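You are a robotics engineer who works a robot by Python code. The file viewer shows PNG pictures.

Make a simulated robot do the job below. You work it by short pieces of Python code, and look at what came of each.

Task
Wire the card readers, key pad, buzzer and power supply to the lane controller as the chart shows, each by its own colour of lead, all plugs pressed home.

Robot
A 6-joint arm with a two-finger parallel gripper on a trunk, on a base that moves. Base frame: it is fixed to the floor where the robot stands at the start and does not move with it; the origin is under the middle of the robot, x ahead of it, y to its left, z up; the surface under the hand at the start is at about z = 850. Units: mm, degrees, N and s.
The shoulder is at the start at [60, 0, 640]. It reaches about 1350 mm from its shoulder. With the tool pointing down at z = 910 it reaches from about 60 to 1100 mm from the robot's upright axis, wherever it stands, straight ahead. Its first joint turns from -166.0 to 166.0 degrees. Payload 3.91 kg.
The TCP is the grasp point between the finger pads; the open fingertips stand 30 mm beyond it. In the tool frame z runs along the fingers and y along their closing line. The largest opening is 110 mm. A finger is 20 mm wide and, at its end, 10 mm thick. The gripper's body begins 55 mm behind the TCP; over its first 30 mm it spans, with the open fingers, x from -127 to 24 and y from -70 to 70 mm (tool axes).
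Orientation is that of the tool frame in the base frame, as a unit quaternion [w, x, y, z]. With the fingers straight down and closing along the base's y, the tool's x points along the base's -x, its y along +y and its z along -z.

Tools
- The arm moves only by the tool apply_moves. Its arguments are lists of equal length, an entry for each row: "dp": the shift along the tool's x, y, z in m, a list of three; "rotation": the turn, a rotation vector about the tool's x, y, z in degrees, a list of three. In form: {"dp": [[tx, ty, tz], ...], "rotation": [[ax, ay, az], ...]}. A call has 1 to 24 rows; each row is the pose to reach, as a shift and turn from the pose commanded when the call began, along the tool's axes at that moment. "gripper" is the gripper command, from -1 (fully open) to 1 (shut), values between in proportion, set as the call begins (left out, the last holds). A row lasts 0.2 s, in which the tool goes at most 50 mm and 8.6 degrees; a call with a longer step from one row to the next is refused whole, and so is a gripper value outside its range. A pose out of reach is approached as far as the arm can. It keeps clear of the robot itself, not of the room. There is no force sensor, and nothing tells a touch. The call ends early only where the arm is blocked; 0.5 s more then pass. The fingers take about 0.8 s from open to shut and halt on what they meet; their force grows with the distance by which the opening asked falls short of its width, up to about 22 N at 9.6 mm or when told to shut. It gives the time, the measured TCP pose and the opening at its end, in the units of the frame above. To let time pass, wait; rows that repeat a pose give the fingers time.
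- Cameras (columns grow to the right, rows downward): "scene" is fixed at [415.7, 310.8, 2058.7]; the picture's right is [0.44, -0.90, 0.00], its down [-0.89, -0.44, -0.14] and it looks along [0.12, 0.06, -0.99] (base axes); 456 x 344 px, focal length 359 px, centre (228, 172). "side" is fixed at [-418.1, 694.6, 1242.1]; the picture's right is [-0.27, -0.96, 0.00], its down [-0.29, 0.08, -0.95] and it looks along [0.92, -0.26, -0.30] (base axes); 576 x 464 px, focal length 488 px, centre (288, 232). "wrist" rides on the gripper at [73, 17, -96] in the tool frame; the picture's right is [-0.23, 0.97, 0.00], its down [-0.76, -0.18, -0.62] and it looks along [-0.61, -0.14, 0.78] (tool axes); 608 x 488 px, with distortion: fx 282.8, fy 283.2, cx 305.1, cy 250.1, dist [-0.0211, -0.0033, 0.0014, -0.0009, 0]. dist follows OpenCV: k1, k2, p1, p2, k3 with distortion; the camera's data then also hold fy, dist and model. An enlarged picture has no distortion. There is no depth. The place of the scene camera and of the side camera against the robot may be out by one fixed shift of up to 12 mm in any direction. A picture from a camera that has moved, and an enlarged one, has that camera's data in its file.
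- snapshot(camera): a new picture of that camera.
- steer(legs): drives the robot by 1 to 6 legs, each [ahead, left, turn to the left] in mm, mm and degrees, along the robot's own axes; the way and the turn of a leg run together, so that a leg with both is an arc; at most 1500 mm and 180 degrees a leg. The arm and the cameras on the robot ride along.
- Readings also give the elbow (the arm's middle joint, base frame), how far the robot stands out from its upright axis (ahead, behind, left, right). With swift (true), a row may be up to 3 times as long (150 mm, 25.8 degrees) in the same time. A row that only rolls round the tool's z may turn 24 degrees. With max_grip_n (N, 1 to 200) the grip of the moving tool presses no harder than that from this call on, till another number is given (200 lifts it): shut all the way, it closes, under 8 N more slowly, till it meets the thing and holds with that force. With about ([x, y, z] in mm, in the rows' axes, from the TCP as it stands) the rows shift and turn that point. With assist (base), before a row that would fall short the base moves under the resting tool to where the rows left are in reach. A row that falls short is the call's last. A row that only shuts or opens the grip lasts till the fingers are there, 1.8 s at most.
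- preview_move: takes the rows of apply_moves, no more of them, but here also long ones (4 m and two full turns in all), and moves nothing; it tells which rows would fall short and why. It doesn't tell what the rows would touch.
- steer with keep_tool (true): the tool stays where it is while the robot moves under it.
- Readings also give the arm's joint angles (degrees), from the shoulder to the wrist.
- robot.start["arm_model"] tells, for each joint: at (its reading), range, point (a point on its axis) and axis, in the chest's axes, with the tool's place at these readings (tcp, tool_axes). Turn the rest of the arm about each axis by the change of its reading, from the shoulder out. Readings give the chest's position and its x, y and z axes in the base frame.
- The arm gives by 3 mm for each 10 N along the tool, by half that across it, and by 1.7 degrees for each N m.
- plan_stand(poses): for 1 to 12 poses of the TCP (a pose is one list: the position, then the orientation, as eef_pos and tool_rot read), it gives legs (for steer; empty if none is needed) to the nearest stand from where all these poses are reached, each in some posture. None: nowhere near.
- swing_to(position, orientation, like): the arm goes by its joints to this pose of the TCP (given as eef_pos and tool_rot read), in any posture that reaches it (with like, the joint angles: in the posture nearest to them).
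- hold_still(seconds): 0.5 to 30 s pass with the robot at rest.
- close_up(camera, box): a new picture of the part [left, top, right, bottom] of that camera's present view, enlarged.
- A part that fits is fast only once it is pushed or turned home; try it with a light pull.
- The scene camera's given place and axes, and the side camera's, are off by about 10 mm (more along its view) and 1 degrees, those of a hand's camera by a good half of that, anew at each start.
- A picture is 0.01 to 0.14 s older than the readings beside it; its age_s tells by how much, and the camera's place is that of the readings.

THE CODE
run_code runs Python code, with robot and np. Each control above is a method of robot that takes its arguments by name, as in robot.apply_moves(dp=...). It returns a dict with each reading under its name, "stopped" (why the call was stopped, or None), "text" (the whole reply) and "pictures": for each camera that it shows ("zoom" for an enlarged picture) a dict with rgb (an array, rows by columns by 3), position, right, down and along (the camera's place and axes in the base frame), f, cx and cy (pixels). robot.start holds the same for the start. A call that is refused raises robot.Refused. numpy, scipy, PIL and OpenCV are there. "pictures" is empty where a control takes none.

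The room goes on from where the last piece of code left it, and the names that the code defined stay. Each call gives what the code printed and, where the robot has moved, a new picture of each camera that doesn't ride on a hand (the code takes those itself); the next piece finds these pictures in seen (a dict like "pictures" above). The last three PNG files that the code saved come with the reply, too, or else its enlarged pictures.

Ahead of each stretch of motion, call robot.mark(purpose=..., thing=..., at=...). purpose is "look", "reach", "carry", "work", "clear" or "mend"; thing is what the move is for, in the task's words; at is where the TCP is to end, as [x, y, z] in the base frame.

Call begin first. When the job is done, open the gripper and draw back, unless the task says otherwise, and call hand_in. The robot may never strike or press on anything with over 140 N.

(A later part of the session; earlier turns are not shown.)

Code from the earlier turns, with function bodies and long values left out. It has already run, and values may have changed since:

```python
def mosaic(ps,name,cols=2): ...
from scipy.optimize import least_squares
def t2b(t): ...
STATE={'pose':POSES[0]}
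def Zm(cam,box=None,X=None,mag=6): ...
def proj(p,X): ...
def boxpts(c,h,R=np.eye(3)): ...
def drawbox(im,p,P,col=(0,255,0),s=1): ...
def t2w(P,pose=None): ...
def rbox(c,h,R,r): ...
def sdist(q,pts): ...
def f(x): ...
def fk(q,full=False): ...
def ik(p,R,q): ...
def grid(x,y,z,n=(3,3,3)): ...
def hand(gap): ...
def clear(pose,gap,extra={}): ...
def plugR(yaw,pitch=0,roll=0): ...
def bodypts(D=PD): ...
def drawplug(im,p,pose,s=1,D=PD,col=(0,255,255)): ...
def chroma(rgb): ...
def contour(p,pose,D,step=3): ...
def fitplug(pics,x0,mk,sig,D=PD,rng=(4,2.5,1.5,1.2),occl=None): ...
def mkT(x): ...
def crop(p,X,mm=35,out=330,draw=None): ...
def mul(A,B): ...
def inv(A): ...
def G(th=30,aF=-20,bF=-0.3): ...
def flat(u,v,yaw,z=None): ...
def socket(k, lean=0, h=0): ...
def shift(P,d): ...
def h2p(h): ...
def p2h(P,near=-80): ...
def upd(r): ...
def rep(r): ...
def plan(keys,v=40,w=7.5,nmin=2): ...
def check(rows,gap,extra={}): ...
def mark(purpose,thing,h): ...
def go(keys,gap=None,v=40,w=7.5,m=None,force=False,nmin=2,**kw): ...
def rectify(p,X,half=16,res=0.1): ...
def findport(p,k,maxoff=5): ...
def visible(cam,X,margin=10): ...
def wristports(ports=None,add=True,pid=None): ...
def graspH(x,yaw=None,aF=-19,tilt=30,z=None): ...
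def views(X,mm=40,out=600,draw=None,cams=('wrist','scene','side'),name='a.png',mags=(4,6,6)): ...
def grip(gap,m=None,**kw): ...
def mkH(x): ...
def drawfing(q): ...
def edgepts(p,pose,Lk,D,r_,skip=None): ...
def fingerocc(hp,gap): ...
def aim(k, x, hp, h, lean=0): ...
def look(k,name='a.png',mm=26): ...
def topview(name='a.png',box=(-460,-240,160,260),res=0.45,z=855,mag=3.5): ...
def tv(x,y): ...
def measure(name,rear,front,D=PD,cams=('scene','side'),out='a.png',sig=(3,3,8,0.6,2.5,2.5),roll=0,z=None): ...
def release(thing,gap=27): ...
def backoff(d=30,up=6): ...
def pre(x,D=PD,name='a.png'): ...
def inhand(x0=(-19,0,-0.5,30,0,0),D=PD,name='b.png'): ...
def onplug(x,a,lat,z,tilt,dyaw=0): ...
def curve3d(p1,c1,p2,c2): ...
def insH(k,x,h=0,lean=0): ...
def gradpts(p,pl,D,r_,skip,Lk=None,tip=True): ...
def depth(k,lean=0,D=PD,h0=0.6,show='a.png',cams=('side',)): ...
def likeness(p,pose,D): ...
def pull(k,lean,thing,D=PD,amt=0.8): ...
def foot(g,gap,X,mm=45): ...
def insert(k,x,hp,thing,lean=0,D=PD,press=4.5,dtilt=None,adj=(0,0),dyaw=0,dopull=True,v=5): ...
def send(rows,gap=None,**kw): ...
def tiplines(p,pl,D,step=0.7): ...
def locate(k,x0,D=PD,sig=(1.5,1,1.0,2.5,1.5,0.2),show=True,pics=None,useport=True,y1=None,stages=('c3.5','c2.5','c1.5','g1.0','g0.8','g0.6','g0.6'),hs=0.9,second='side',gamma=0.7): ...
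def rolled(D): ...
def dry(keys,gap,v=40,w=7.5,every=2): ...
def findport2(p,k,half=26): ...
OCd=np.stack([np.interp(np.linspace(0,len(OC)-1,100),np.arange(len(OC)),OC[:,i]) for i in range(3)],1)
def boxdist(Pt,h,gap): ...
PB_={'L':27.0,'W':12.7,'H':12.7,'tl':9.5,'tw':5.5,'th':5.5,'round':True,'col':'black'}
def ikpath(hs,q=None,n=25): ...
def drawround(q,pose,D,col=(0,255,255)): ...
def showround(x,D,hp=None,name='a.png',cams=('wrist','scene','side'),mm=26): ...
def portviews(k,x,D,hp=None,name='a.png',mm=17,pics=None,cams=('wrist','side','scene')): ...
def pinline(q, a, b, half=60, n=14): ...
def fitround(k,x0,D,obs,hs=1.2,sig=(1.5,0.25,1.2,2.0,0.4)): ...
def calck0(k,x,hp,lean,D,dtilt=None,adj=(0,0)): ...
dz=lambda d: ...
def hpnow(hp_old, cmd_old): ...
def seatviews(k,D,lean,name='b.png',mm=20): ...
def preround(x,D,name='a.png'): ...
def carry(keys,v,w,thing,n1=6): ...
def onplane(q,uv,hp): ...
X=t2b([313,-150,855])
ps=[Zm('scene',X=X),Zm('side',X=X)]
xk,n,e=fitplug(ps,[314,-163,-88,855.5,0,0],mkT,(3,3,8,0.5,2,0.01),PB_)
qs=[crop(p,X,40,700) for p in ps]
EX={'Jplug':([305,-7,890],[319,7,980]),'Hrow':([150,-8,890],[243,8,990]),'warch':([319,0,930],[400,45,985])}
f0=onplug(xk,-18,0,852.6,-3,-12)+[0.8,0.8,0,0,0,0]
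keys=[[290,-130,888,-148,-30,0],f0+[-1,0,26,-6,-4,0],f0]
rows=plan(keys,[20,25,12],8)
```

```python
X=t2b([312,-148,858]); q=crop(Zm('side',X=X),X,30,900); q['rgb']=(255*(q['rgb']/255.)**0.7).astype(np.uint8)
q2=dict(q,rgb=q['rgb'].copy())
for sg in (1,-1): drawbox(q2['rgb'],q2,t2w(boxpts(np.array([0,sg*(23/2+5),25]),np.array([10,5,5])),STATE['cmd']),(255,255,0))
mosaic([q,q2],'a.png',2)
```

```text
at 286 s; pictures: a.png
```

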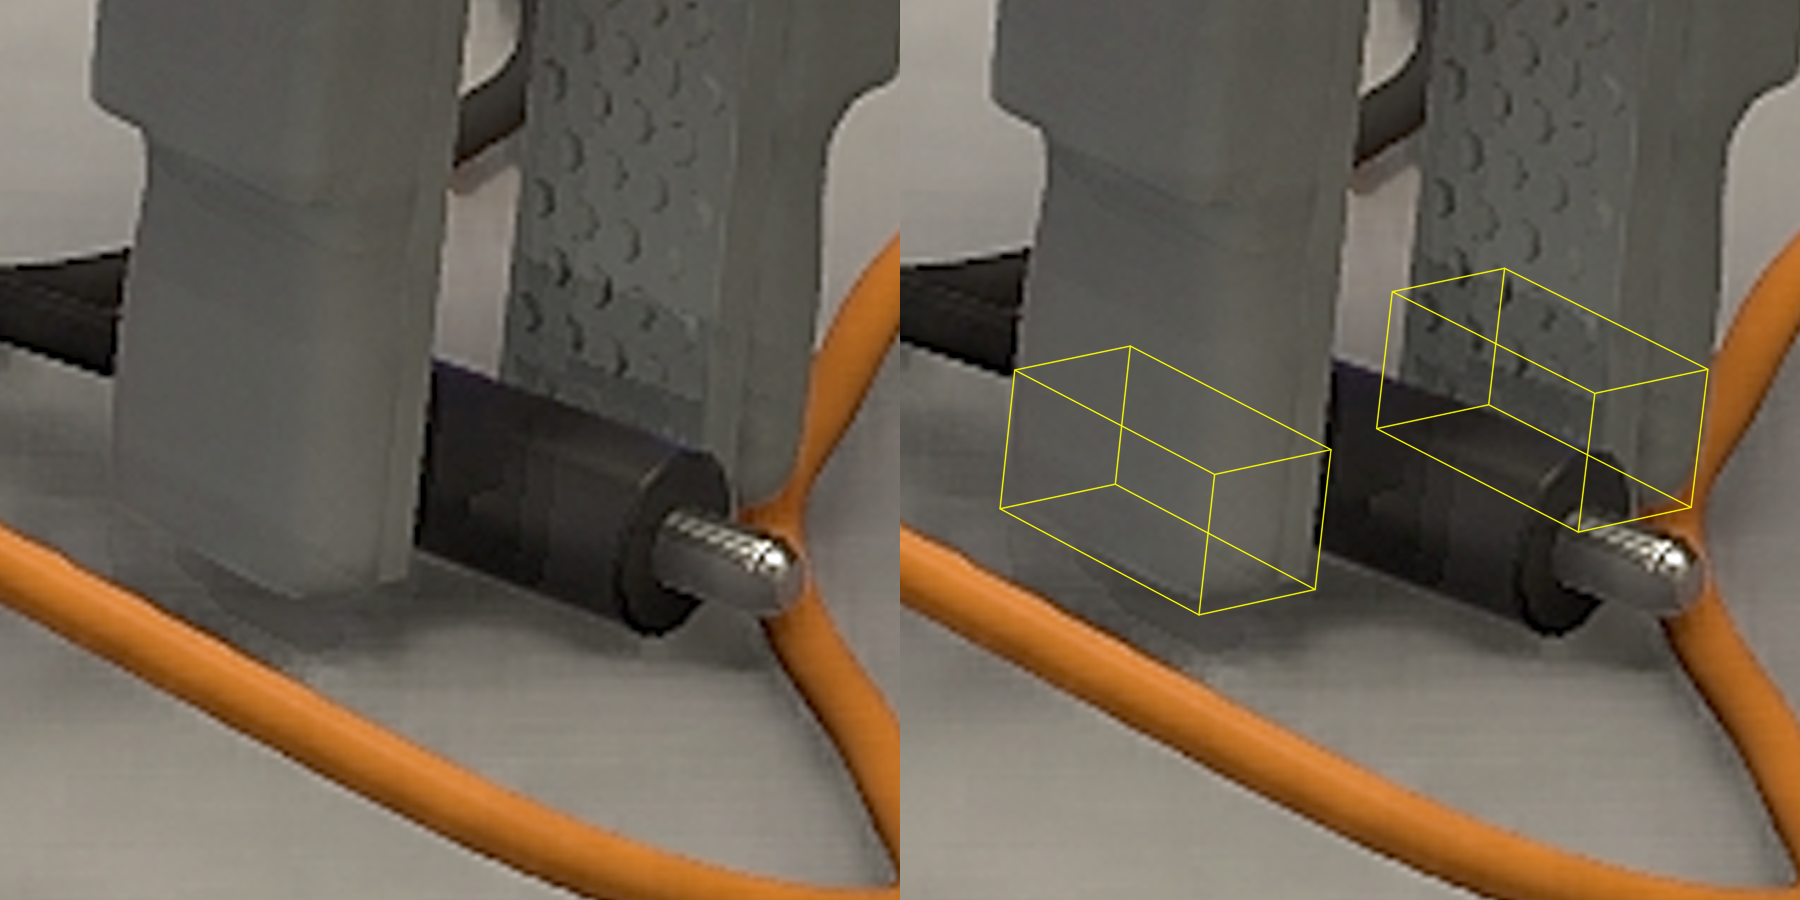

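```python
keys=[[311,-144,852.0,-122,-1,0],[306,-140,852.0,-140,10,0],[302,-137,852.4,-152,22,0]]
rows=plan(keys,[6,8,8],6); print(check(rows,17,EX))
mark('mend','black plug',keys[-1]); r=send([STATE['cmd']]+rows,17)
h=p2h(STATE['cmd']); a=np.radians(-142); x0=np.array([h[0]+18*np.cos(a),h[1]+18*np.sin(a),-142,855.4,0,0])
y=preround(x0,PB_)
```

```text
rows 12 clear {'finger': (-0.3, 'table'), 'body': (28.2, 'ctrl'), 'copper': (12.2, 'Jplug'), 'cam': (115.4, 'Jplug'), 'wrist': (61.3, 'warch')} joints ok True j5..7 [-1. 67. 16.] [19. 81. 53.]
False
t 289.4 stopped None gap 17.2 
  meas [ 300.7  -136.42  853.47 -152.36   21.91    0.43] meas-cmd [-1.3   0.58  1.07 -0.36 -0.09  0.43] q [-20.5  -1.9 113.6  18.4  80.9  53.3]
wrist fit [ 289.69 -147.8  -137.67  855.4    -0.01    0.  ] [15] 0.4
at 289 s; pictures: scene, side, a.png
```

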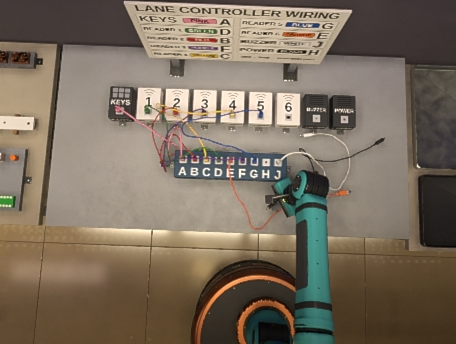

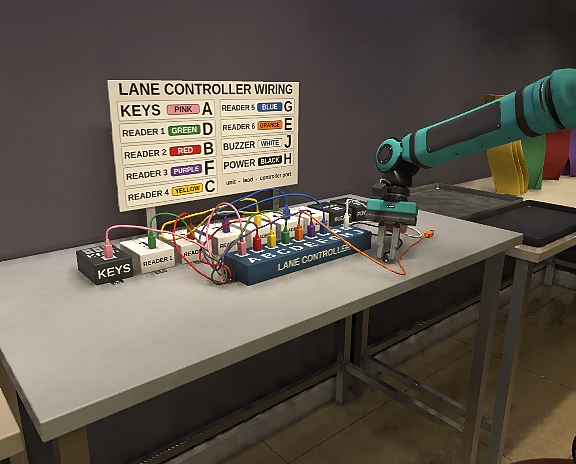

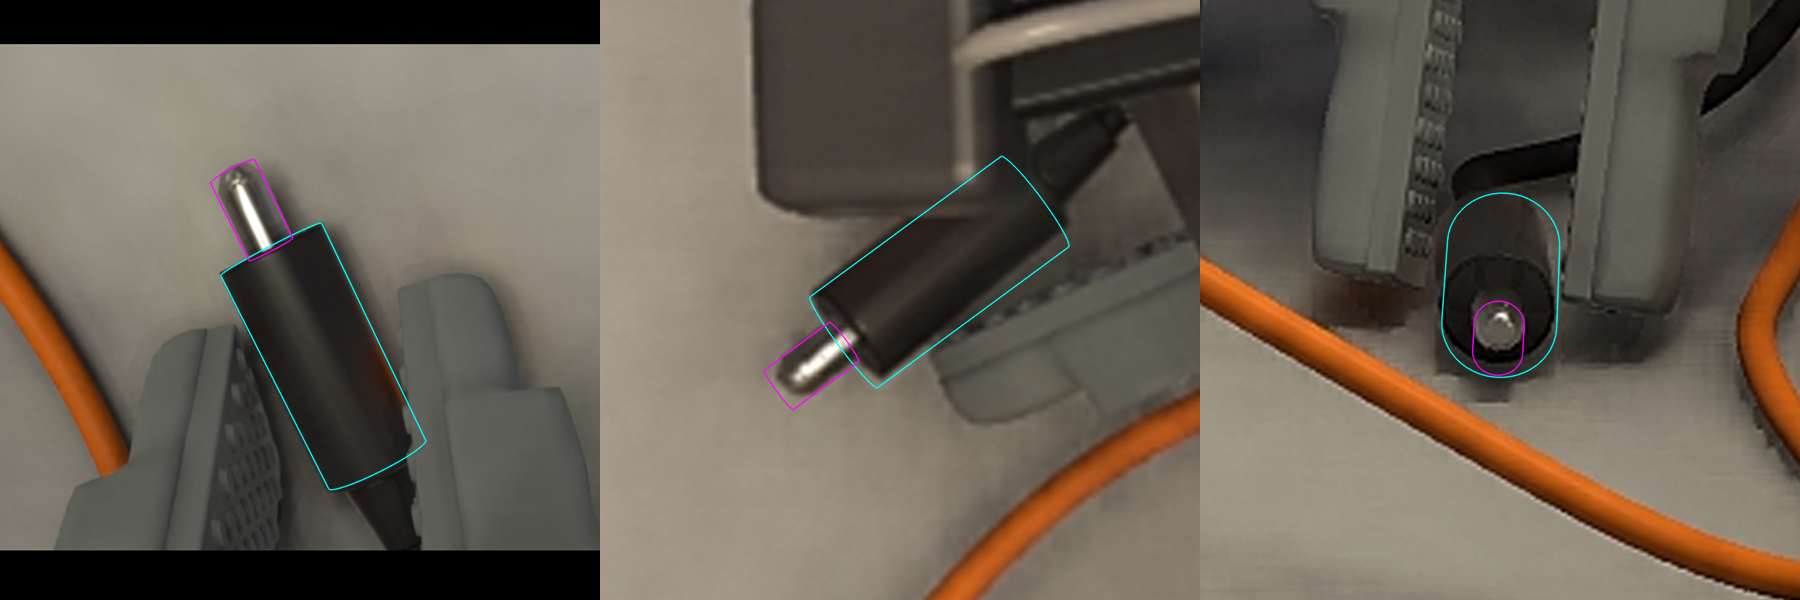

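```python
X=t2w([-8,0,0],mkT(y)); ps=[Zm('scene',X=X),Zm('side',X=X),Zm('wrist',X=X,mag=4.5)]
qs=[crop(p,X,26,640) for p in ps]
for q in qs: q['rgb']=(255*(q['rgb']/255.)**0.6).astype(np.uint8)
q2=[dict(q,rgb=q['rgb'].copy()) for q in qs]
for q in q2:
    drawround(q,mkT(y),PB_)
    for sg in (1,-1): drawbox(q['rgb'],q,t2w(boxpts(np.array([0,sg*(17.2/2+5),25]),np.array([10,5,5])),STATE['cmd']),(255,255,0))
mosaic(qs+q2,'a.png',3); STATE['rq']=qs
topview('b.png',(200,-240,700,150),0.4)
```

```text
at 289 s; pictures: a.png, b.png
```

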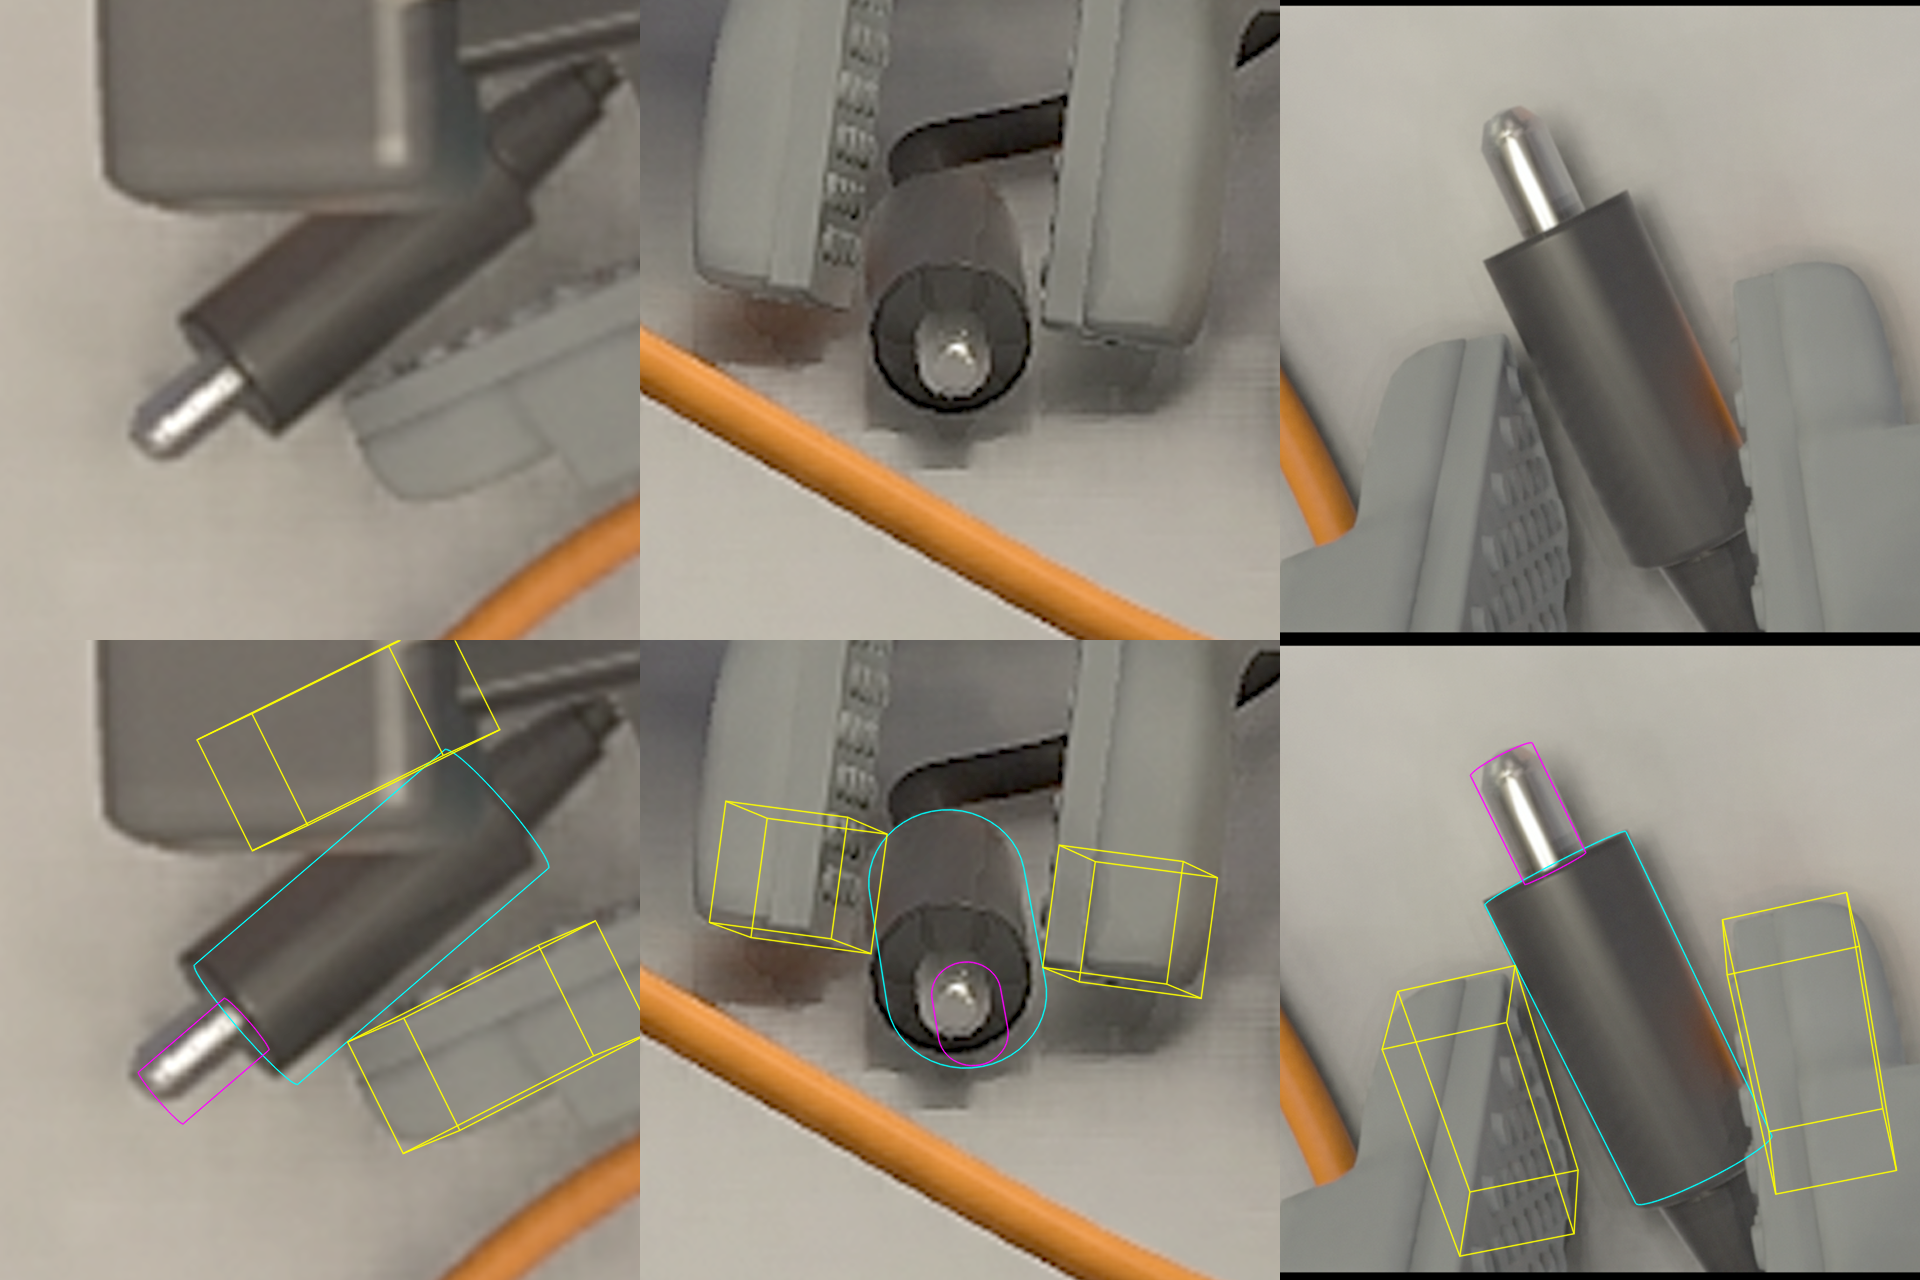

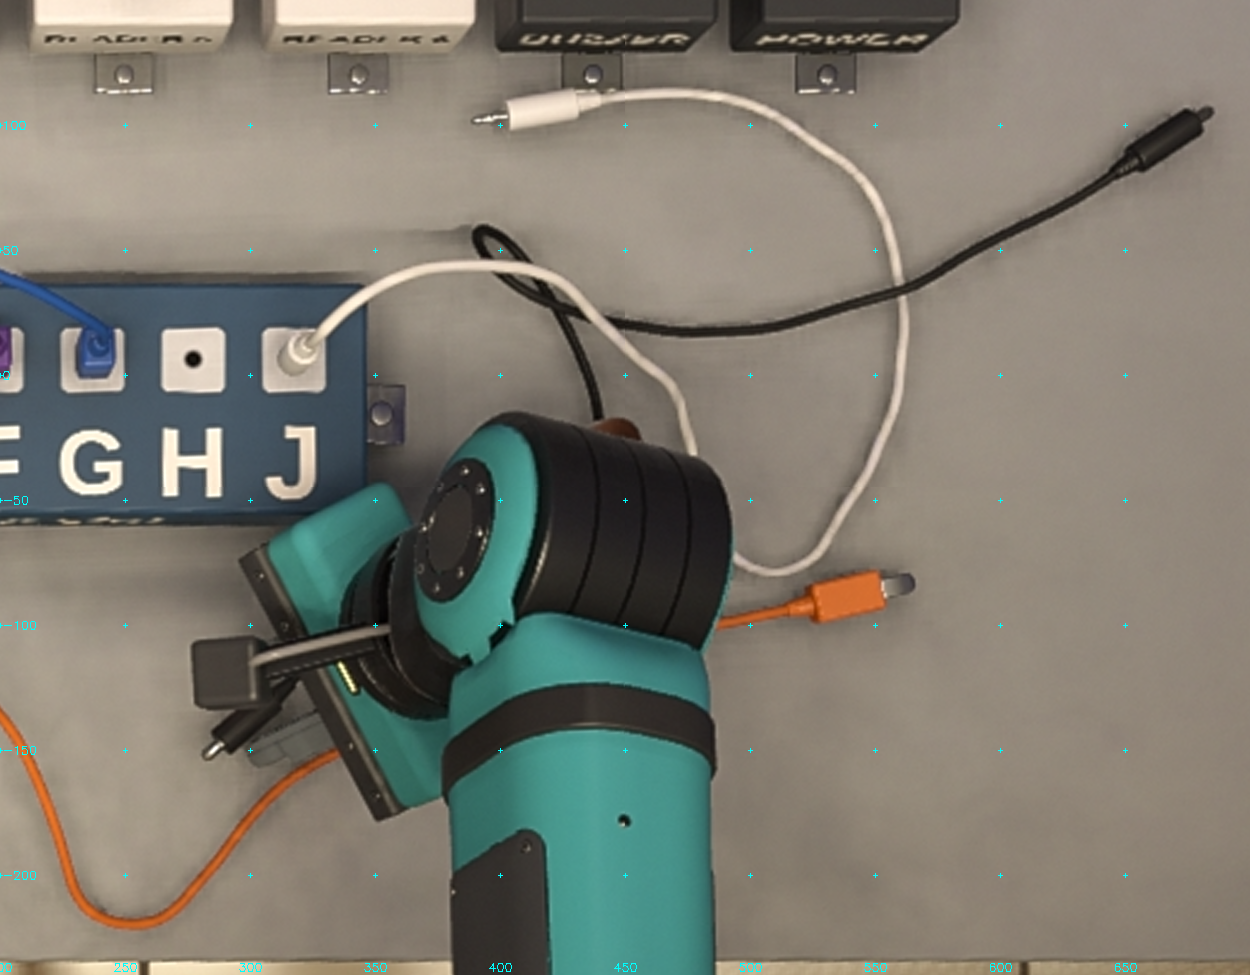

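```python
g=p2h(STATE['cmd'])+[0.3,0.2,-1.1,0,0,0]
mark('mend','black plug',g); r=send([h2p(g)])
r=grip(0)
r=go([g+[0,1,30,2,-3,0]],v=12,m=('carry','black plug'),force=True)
INH=np.array([-16.3,0,-3,22.5,0,0]); showround(INH,PB_,cams=('wrist','side','scene'))
```

```text
t 289.7 stopped None gap 17.2 
  meas [ 301.15 -136.4   853.47 -152.36   21.91    0.43] meas-cmd [-1.15  0.4   2.17 -0.36 -0.09  0.43] q [-20.5  -1.9 113.6  18.4  80.9  53.3]
t 290.4 stopped None gap 11.8 
  meas [ 301.16 -136.23  853.4  -152.23   22.06    0.33] meas-cmd [-1.14  0.57  2.1  -0.23  0.06  0.33] q [-20.4  -1.9 113.7  18.7  80.8  53.1]
rows 4 clear {'finger': (4.1, 'table'), 'body': (33.1, 'ctrl'), 'copper': (31.9, 'table'), 'cam': (128.9, 'ctrl'), 'wrist': (117.5, 'ctrl')} joints ok True j5..7 [16. 81. 53.] [18. 83. 53.]
t 291.7 stopped None gap 11.8 
  meas [ 302.05 -136.48  881.42 -150.04   18.89    0.24] meas-cmd [-0.25 -0.68  0.12 -0.04 -0.11  0.24] q [-21.6  -3.1 111.4  15.9  82.6  53.5]
at 292 s; pictures: scene, side, a.png
```

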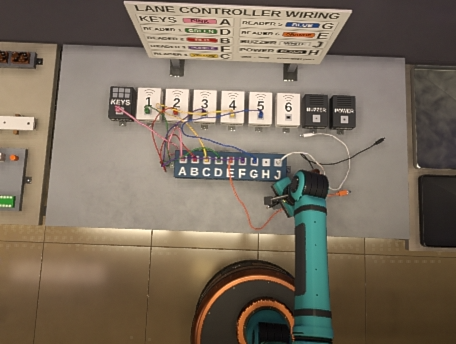

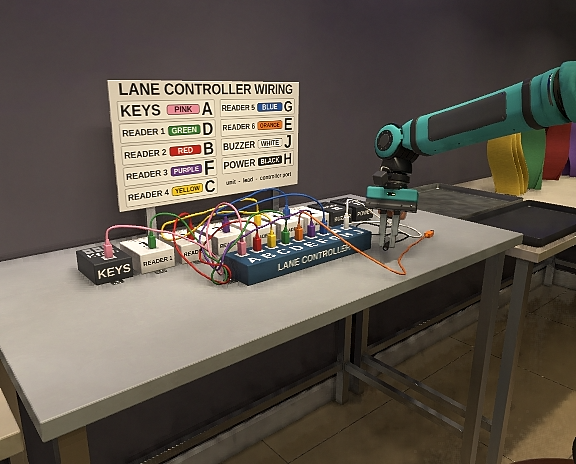

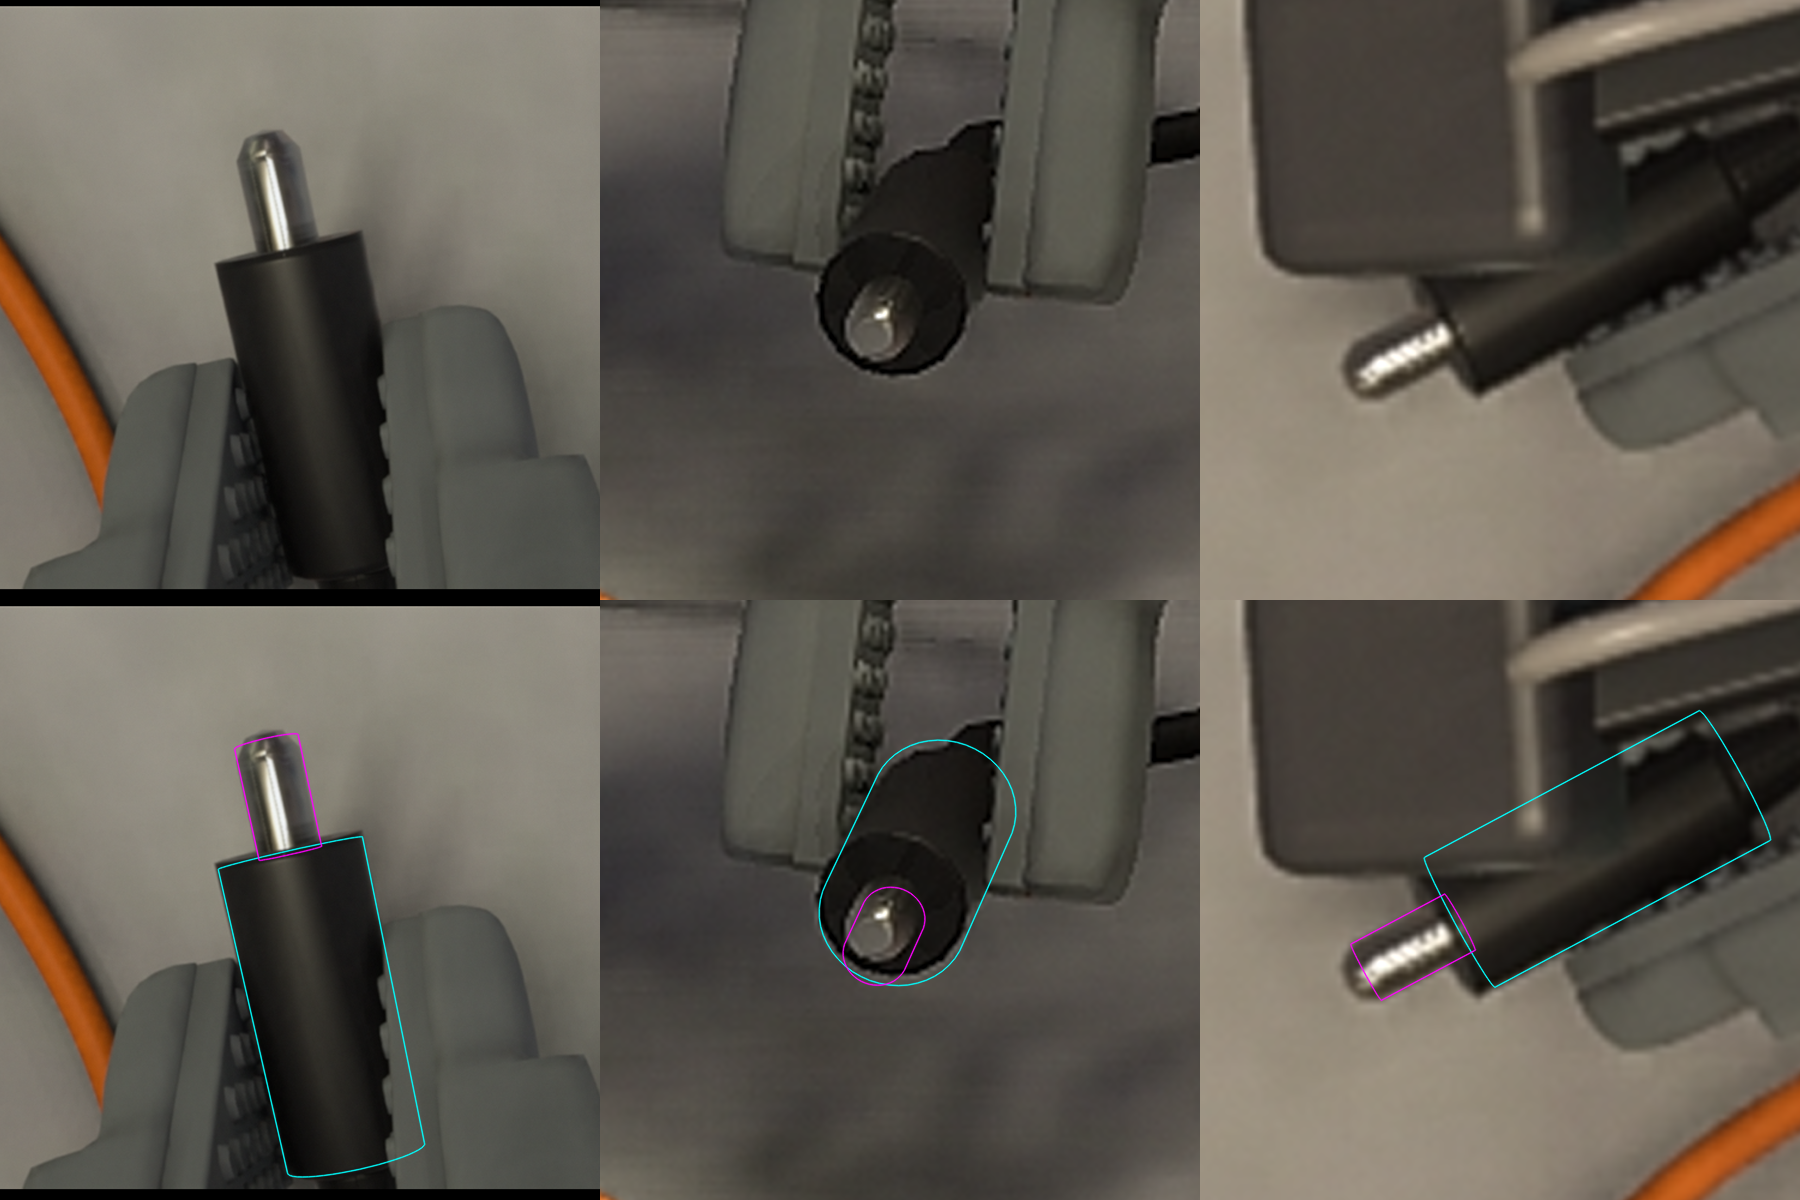

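```python
INH=np.array([-16.6,0,-3.0,25.5,0,0]); hov=insH('H',INH,15.5,-66)+[0.8,0.8,-0.3,0,0,0]; print(hov)
keys=[[298,-118,930,-134,-4,0],[286,-66,962,-90,-36,0],hov+[3,-14,26,-2,9,0],hov]
rows=plan(keys,[22,24,20,12],7); print(check(rows,13,EX),len(rows))
q=STATE['q'].copy()
for i,P in enumerate(rows): q=ik(*P,q); print(i,np.round(p2h(P)),np.round(q[3:]))
mark('carry','black plug',hov); r=send(rows[:11])
showround(INH,PB_,cams=('wrist','side','scene'))
```

```text
[272.611   3.427 925.837 -66.    -64.5     0.   ]
rows 20 clear {'finger': (3.9, 'Jplug'), 'body': (32.0, 'warch'), 'copper': (14.9, 'warch'), 'cam': (52.1, 'table'), 'wrist': (92.7, 'warch')} joints ok True j5..7 [-12.  24. -99.] [88. 82. 53.]
True 20
0 [ 302. -134.  889. -148.   16.   -0.] [13. 82. 53.]
1 [ 301. -130.  903. -145.   10.    0.] [ 8. 81. 53.]
2 [ 300. -126.  916. -141.    4.    0.] [ 3. 79. 53.]
3 [ 299. -121.  926. -136.   -1.    0.] [-1. 77. 51.]
4 [ 297. -115.  933. -132.   -6.    0.] [-5. 74. 49.]
5 [ 296. -110.  940. -126.  -11.    0.] [-8. 71. 46.]
6 [ 295. -104.  945. -121.  -15.    0.] [-10.  68.  43.]
7 [ 293.  -98.  950. -115.  -19.    0.] [-12.  64.  38.]
8 [ 292.  -92.  955. -109.  -23.    0.] [-12.  59.  33.]
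9 [ 290.  -85.  958. -103.  -26.    0.] [-12.  55.  27.]
10 [289. -78. 961. -98. -30.   0.] [-10.  50.  21.]
11 [287. -69. 962. -92. -34.   0.] [-7. 44. 13.]
12 [285. -60. 962. -87. -39.   0.] [-2. 38.  3.]
13 [282. -48. 961. -81. -43.   0.] [ 7. 33. -9.]
14 [280. -34. 958. -76. -47.  -0.] [ 20.  29. -26.]
15 [277. -20. 955. -70. -52.   0.] [ 37.  26. -47.]
16 [275.  -8. 950. -67. -57.   0.] [ 57.  25. -68.]
17 [274.  -1. 941. -67. -61.   0.] [ 71.  24. -82.]
18 [273.   2. 931. -66. -63.  -0.] [ 83.  24. -94.]
19 [273.   3. 926. -66. -65.  -0.] [ 88.  24. -99.]
t 294.3 stopped None gap 11.7 
  meas [287.52 -78.43 962.63 -97.38 -30.03   0.69] meas-cmd [-1.   -0.77  1.95  0.29  0.28  0.69] q [-33.2 -13.1 114.2 -11.3  50.3  21.3]
at 294 s; pictures: scene, side, a.png
```

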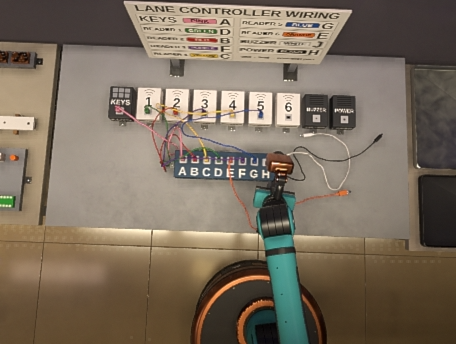

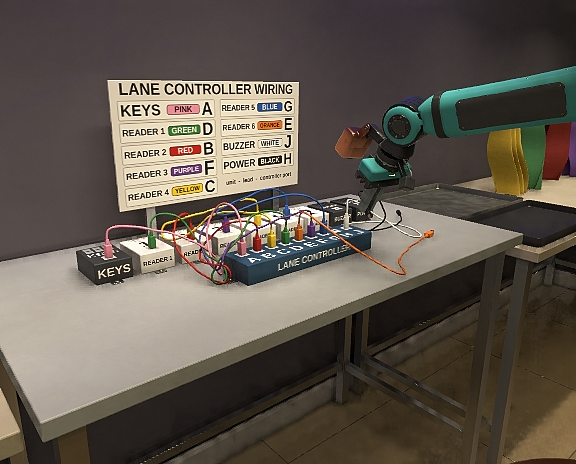

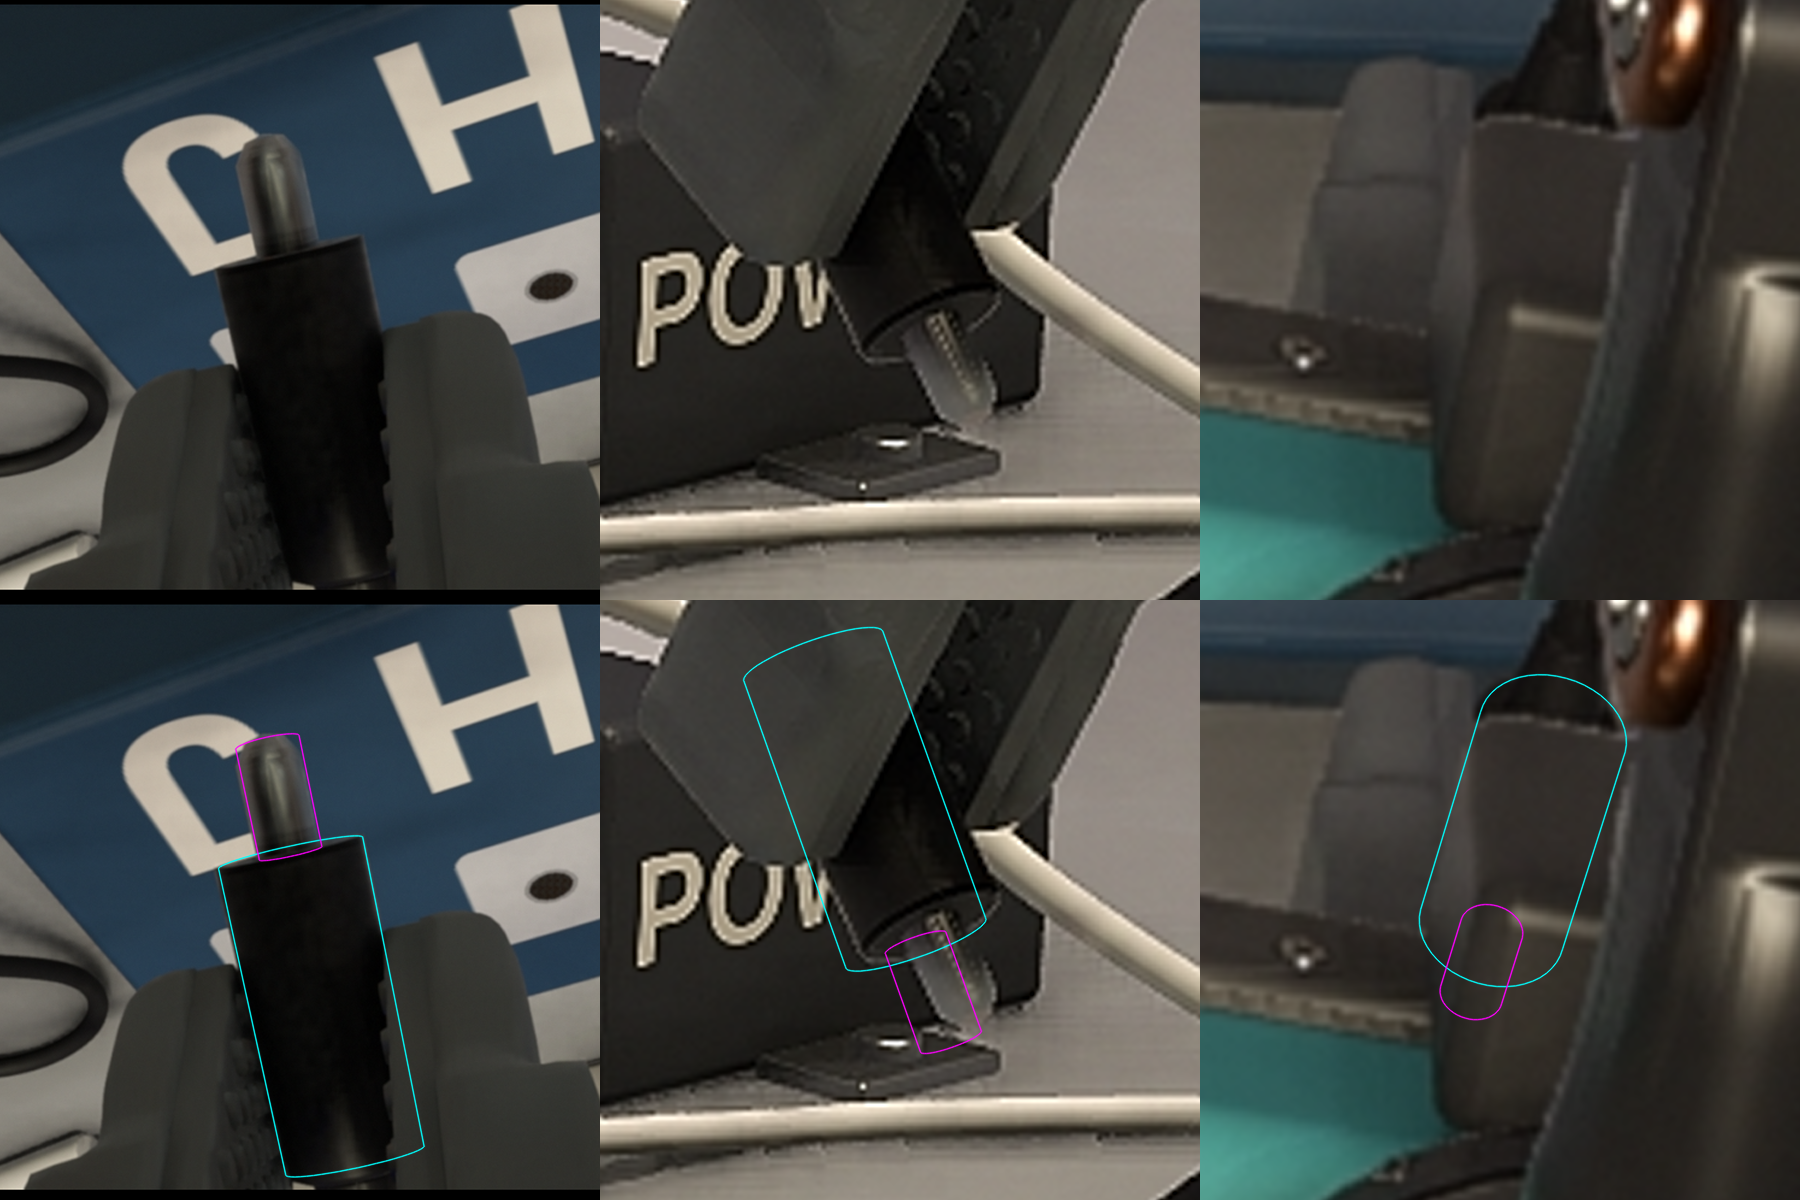

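```python
def fitin(x0,D,qs,obs,sig=(1.5,0.15,2,8,0.3),hs=1.0):
    hp0=STATE['cmd']; HP_=lambda y:(hp0[0]+y[5:8],hp0[1]); y0=np.r_[x0[:5],np.zeros(3)]; sg=np.r_[sig,[hs]*3]
    def f(y):
        hp=HP_(y); pl=mul(hp,mkH(np.r_[y[:5],0])); r=[]
        for q,o in zip(qs,obs):
            if q['cam']=='wrist': q['pose']=hp
            A,B,C=proj(q,t2w(np.array([[0,0,0],[D['tl'],0,0],[-D['L'],0,0]]),pl))
            if 'tip' in o: r+=list((B-o['tip'])/3.0)
            if 'base' in o: r+=list((A-o['base'])/3.0)
            if 'rear' in o: r+=list((C-o['rear'])/3.0)
        return np.r_[r,(y-y0)/sg]
    s=least_squares(f,y0,loss='soft_l1'); y=s.x; print(np.round(y,2),np.round(s.fun[:-8],1)); return np.r_[y[:5],0],HP_(y)
pl=mul(STATE['cmd'],mkH(INH)); X=t2w([-4,0,0],pl); STATE['pose']=STATE['cmd']
qs=[crop(Zm(c,X=X,mag=4.5 if c=='wrist' else 6),X,26,600) for c in ('wrist','side')]
x,hp=fitin(np.array([-16.6,0,-3,19,0,0]),PB_,qs,[{'tip':(266,140),'base':(290,251)},{'tip':(374,417),'base':(330,326)}])
for q in qs:
    q['rgb']=(255*(q['rgb']/255.)**0.55).astype(np.uint8); drawround(q,mul(hp,mkH(x)),PB_)
mosaic(qs,'a.png',2)
X=t2b([330,-60,920]); mosaic([crop(Zm('side',X=X),X,95,900)],'b.png',1)
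```

```text
[-16.98  -0.09  -2.52  17.3   -0.13   0.02  -0.31   0.65] [-0.7 -0.2 -0.3  0.6 -0.1  0.3  0.  -0.1]
at 294 s; pictures: a.png, b.png
```

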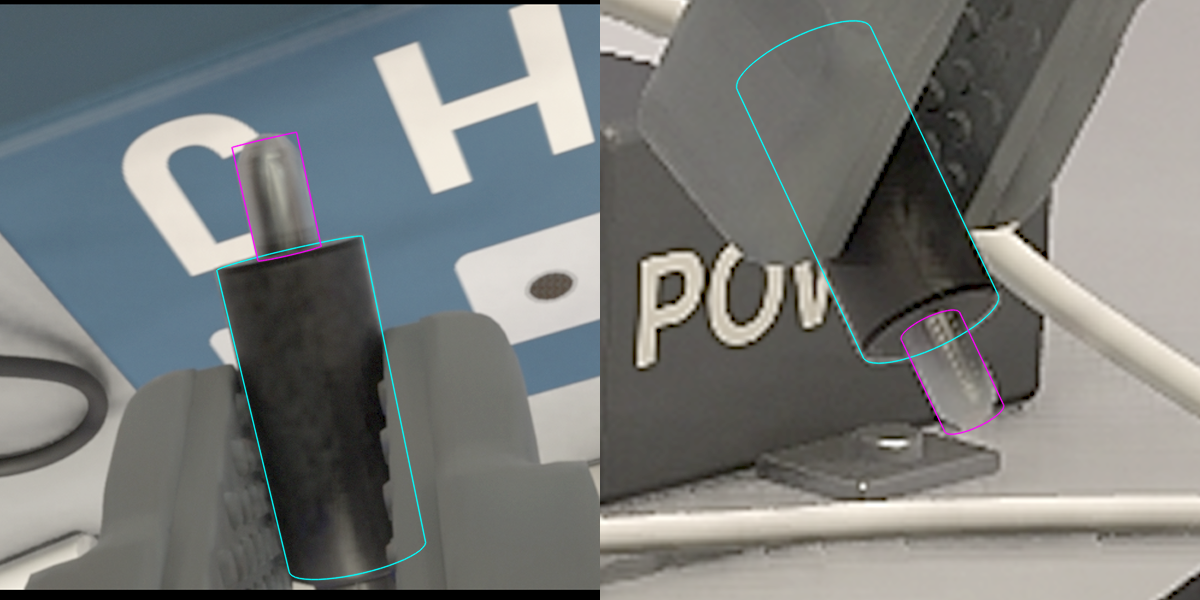

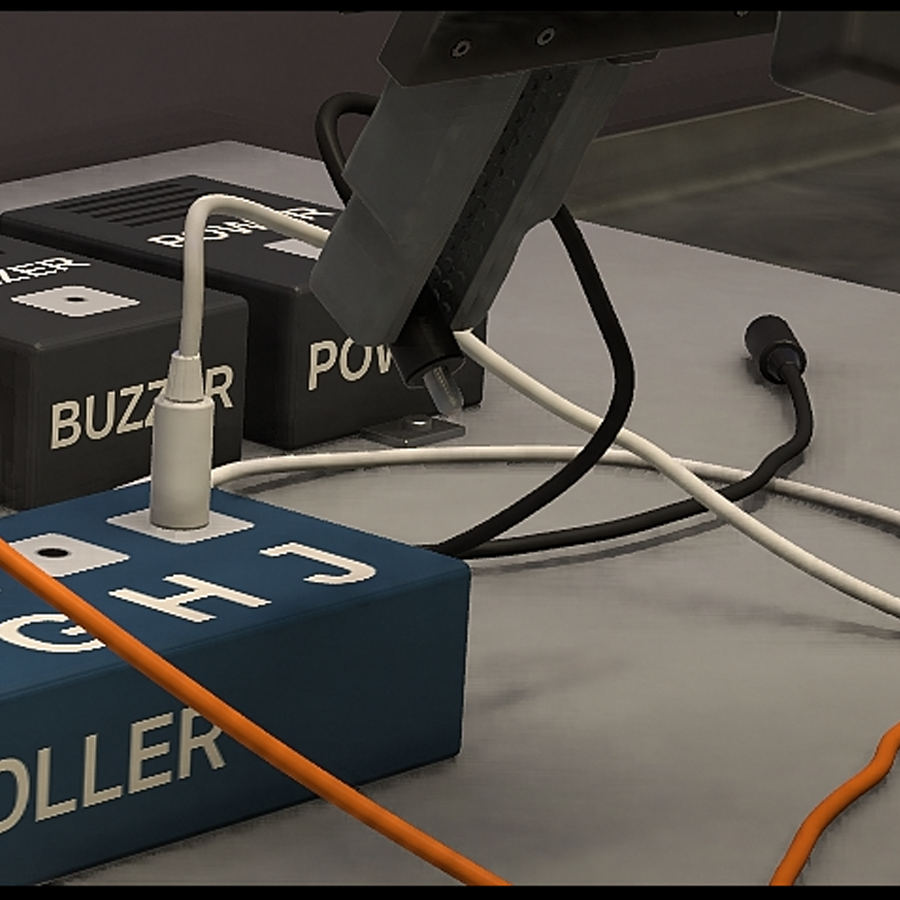

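```python
INH=np.array([-17,0,-2.5,17.5,0,0]); hov=insH('H',INH,15.5,-67)+[0.8,0.8,-0.3,0,0,0]; print(hov)
keys=[[281,-42,960,-79,-46,0],hov+[2,-8,22,-1,8,0],hov]
rows=plan(keys,[20,18,12],7); print(check(rows,13,EX),len(rows))
mark('carry','black plug',hov); r=send(rows)
X=t2b([300,-20,920]); mosaic([crop(Zm('side',X=X),X,85,900),crop(Zm('scene',X=X),X,120,900)],'b.png',2)
portviews('H',INH,PB_,mm=14)
```

```text
[272.854   2.988 926.237 -67.    -72.5     0.   ]
rows 10 clear {'finger': (5.5, 'Jplug'), 'body': (35.4, 'ctrl'), 'copper': (59.2, 'Jplug'), 'cam': (28.8, 'table'), 'wrist': (79.2, 'table')} joints ok True j5..7 [  -9.   21. -123.] [113.  47.  16.]
True 10
t 297.6 stopped None gap 11.7 
  meas [271.3    3.22 927.54 -66.54 -72.23   0.61] meas-cmd [-1.56  0.23  1.31  0.46  0.27  0.61] q [ -22.1   -9.7  129.6  112.2   26.  -122.8]
at 298 s; pictures: scene, side, b.png, a.png
```

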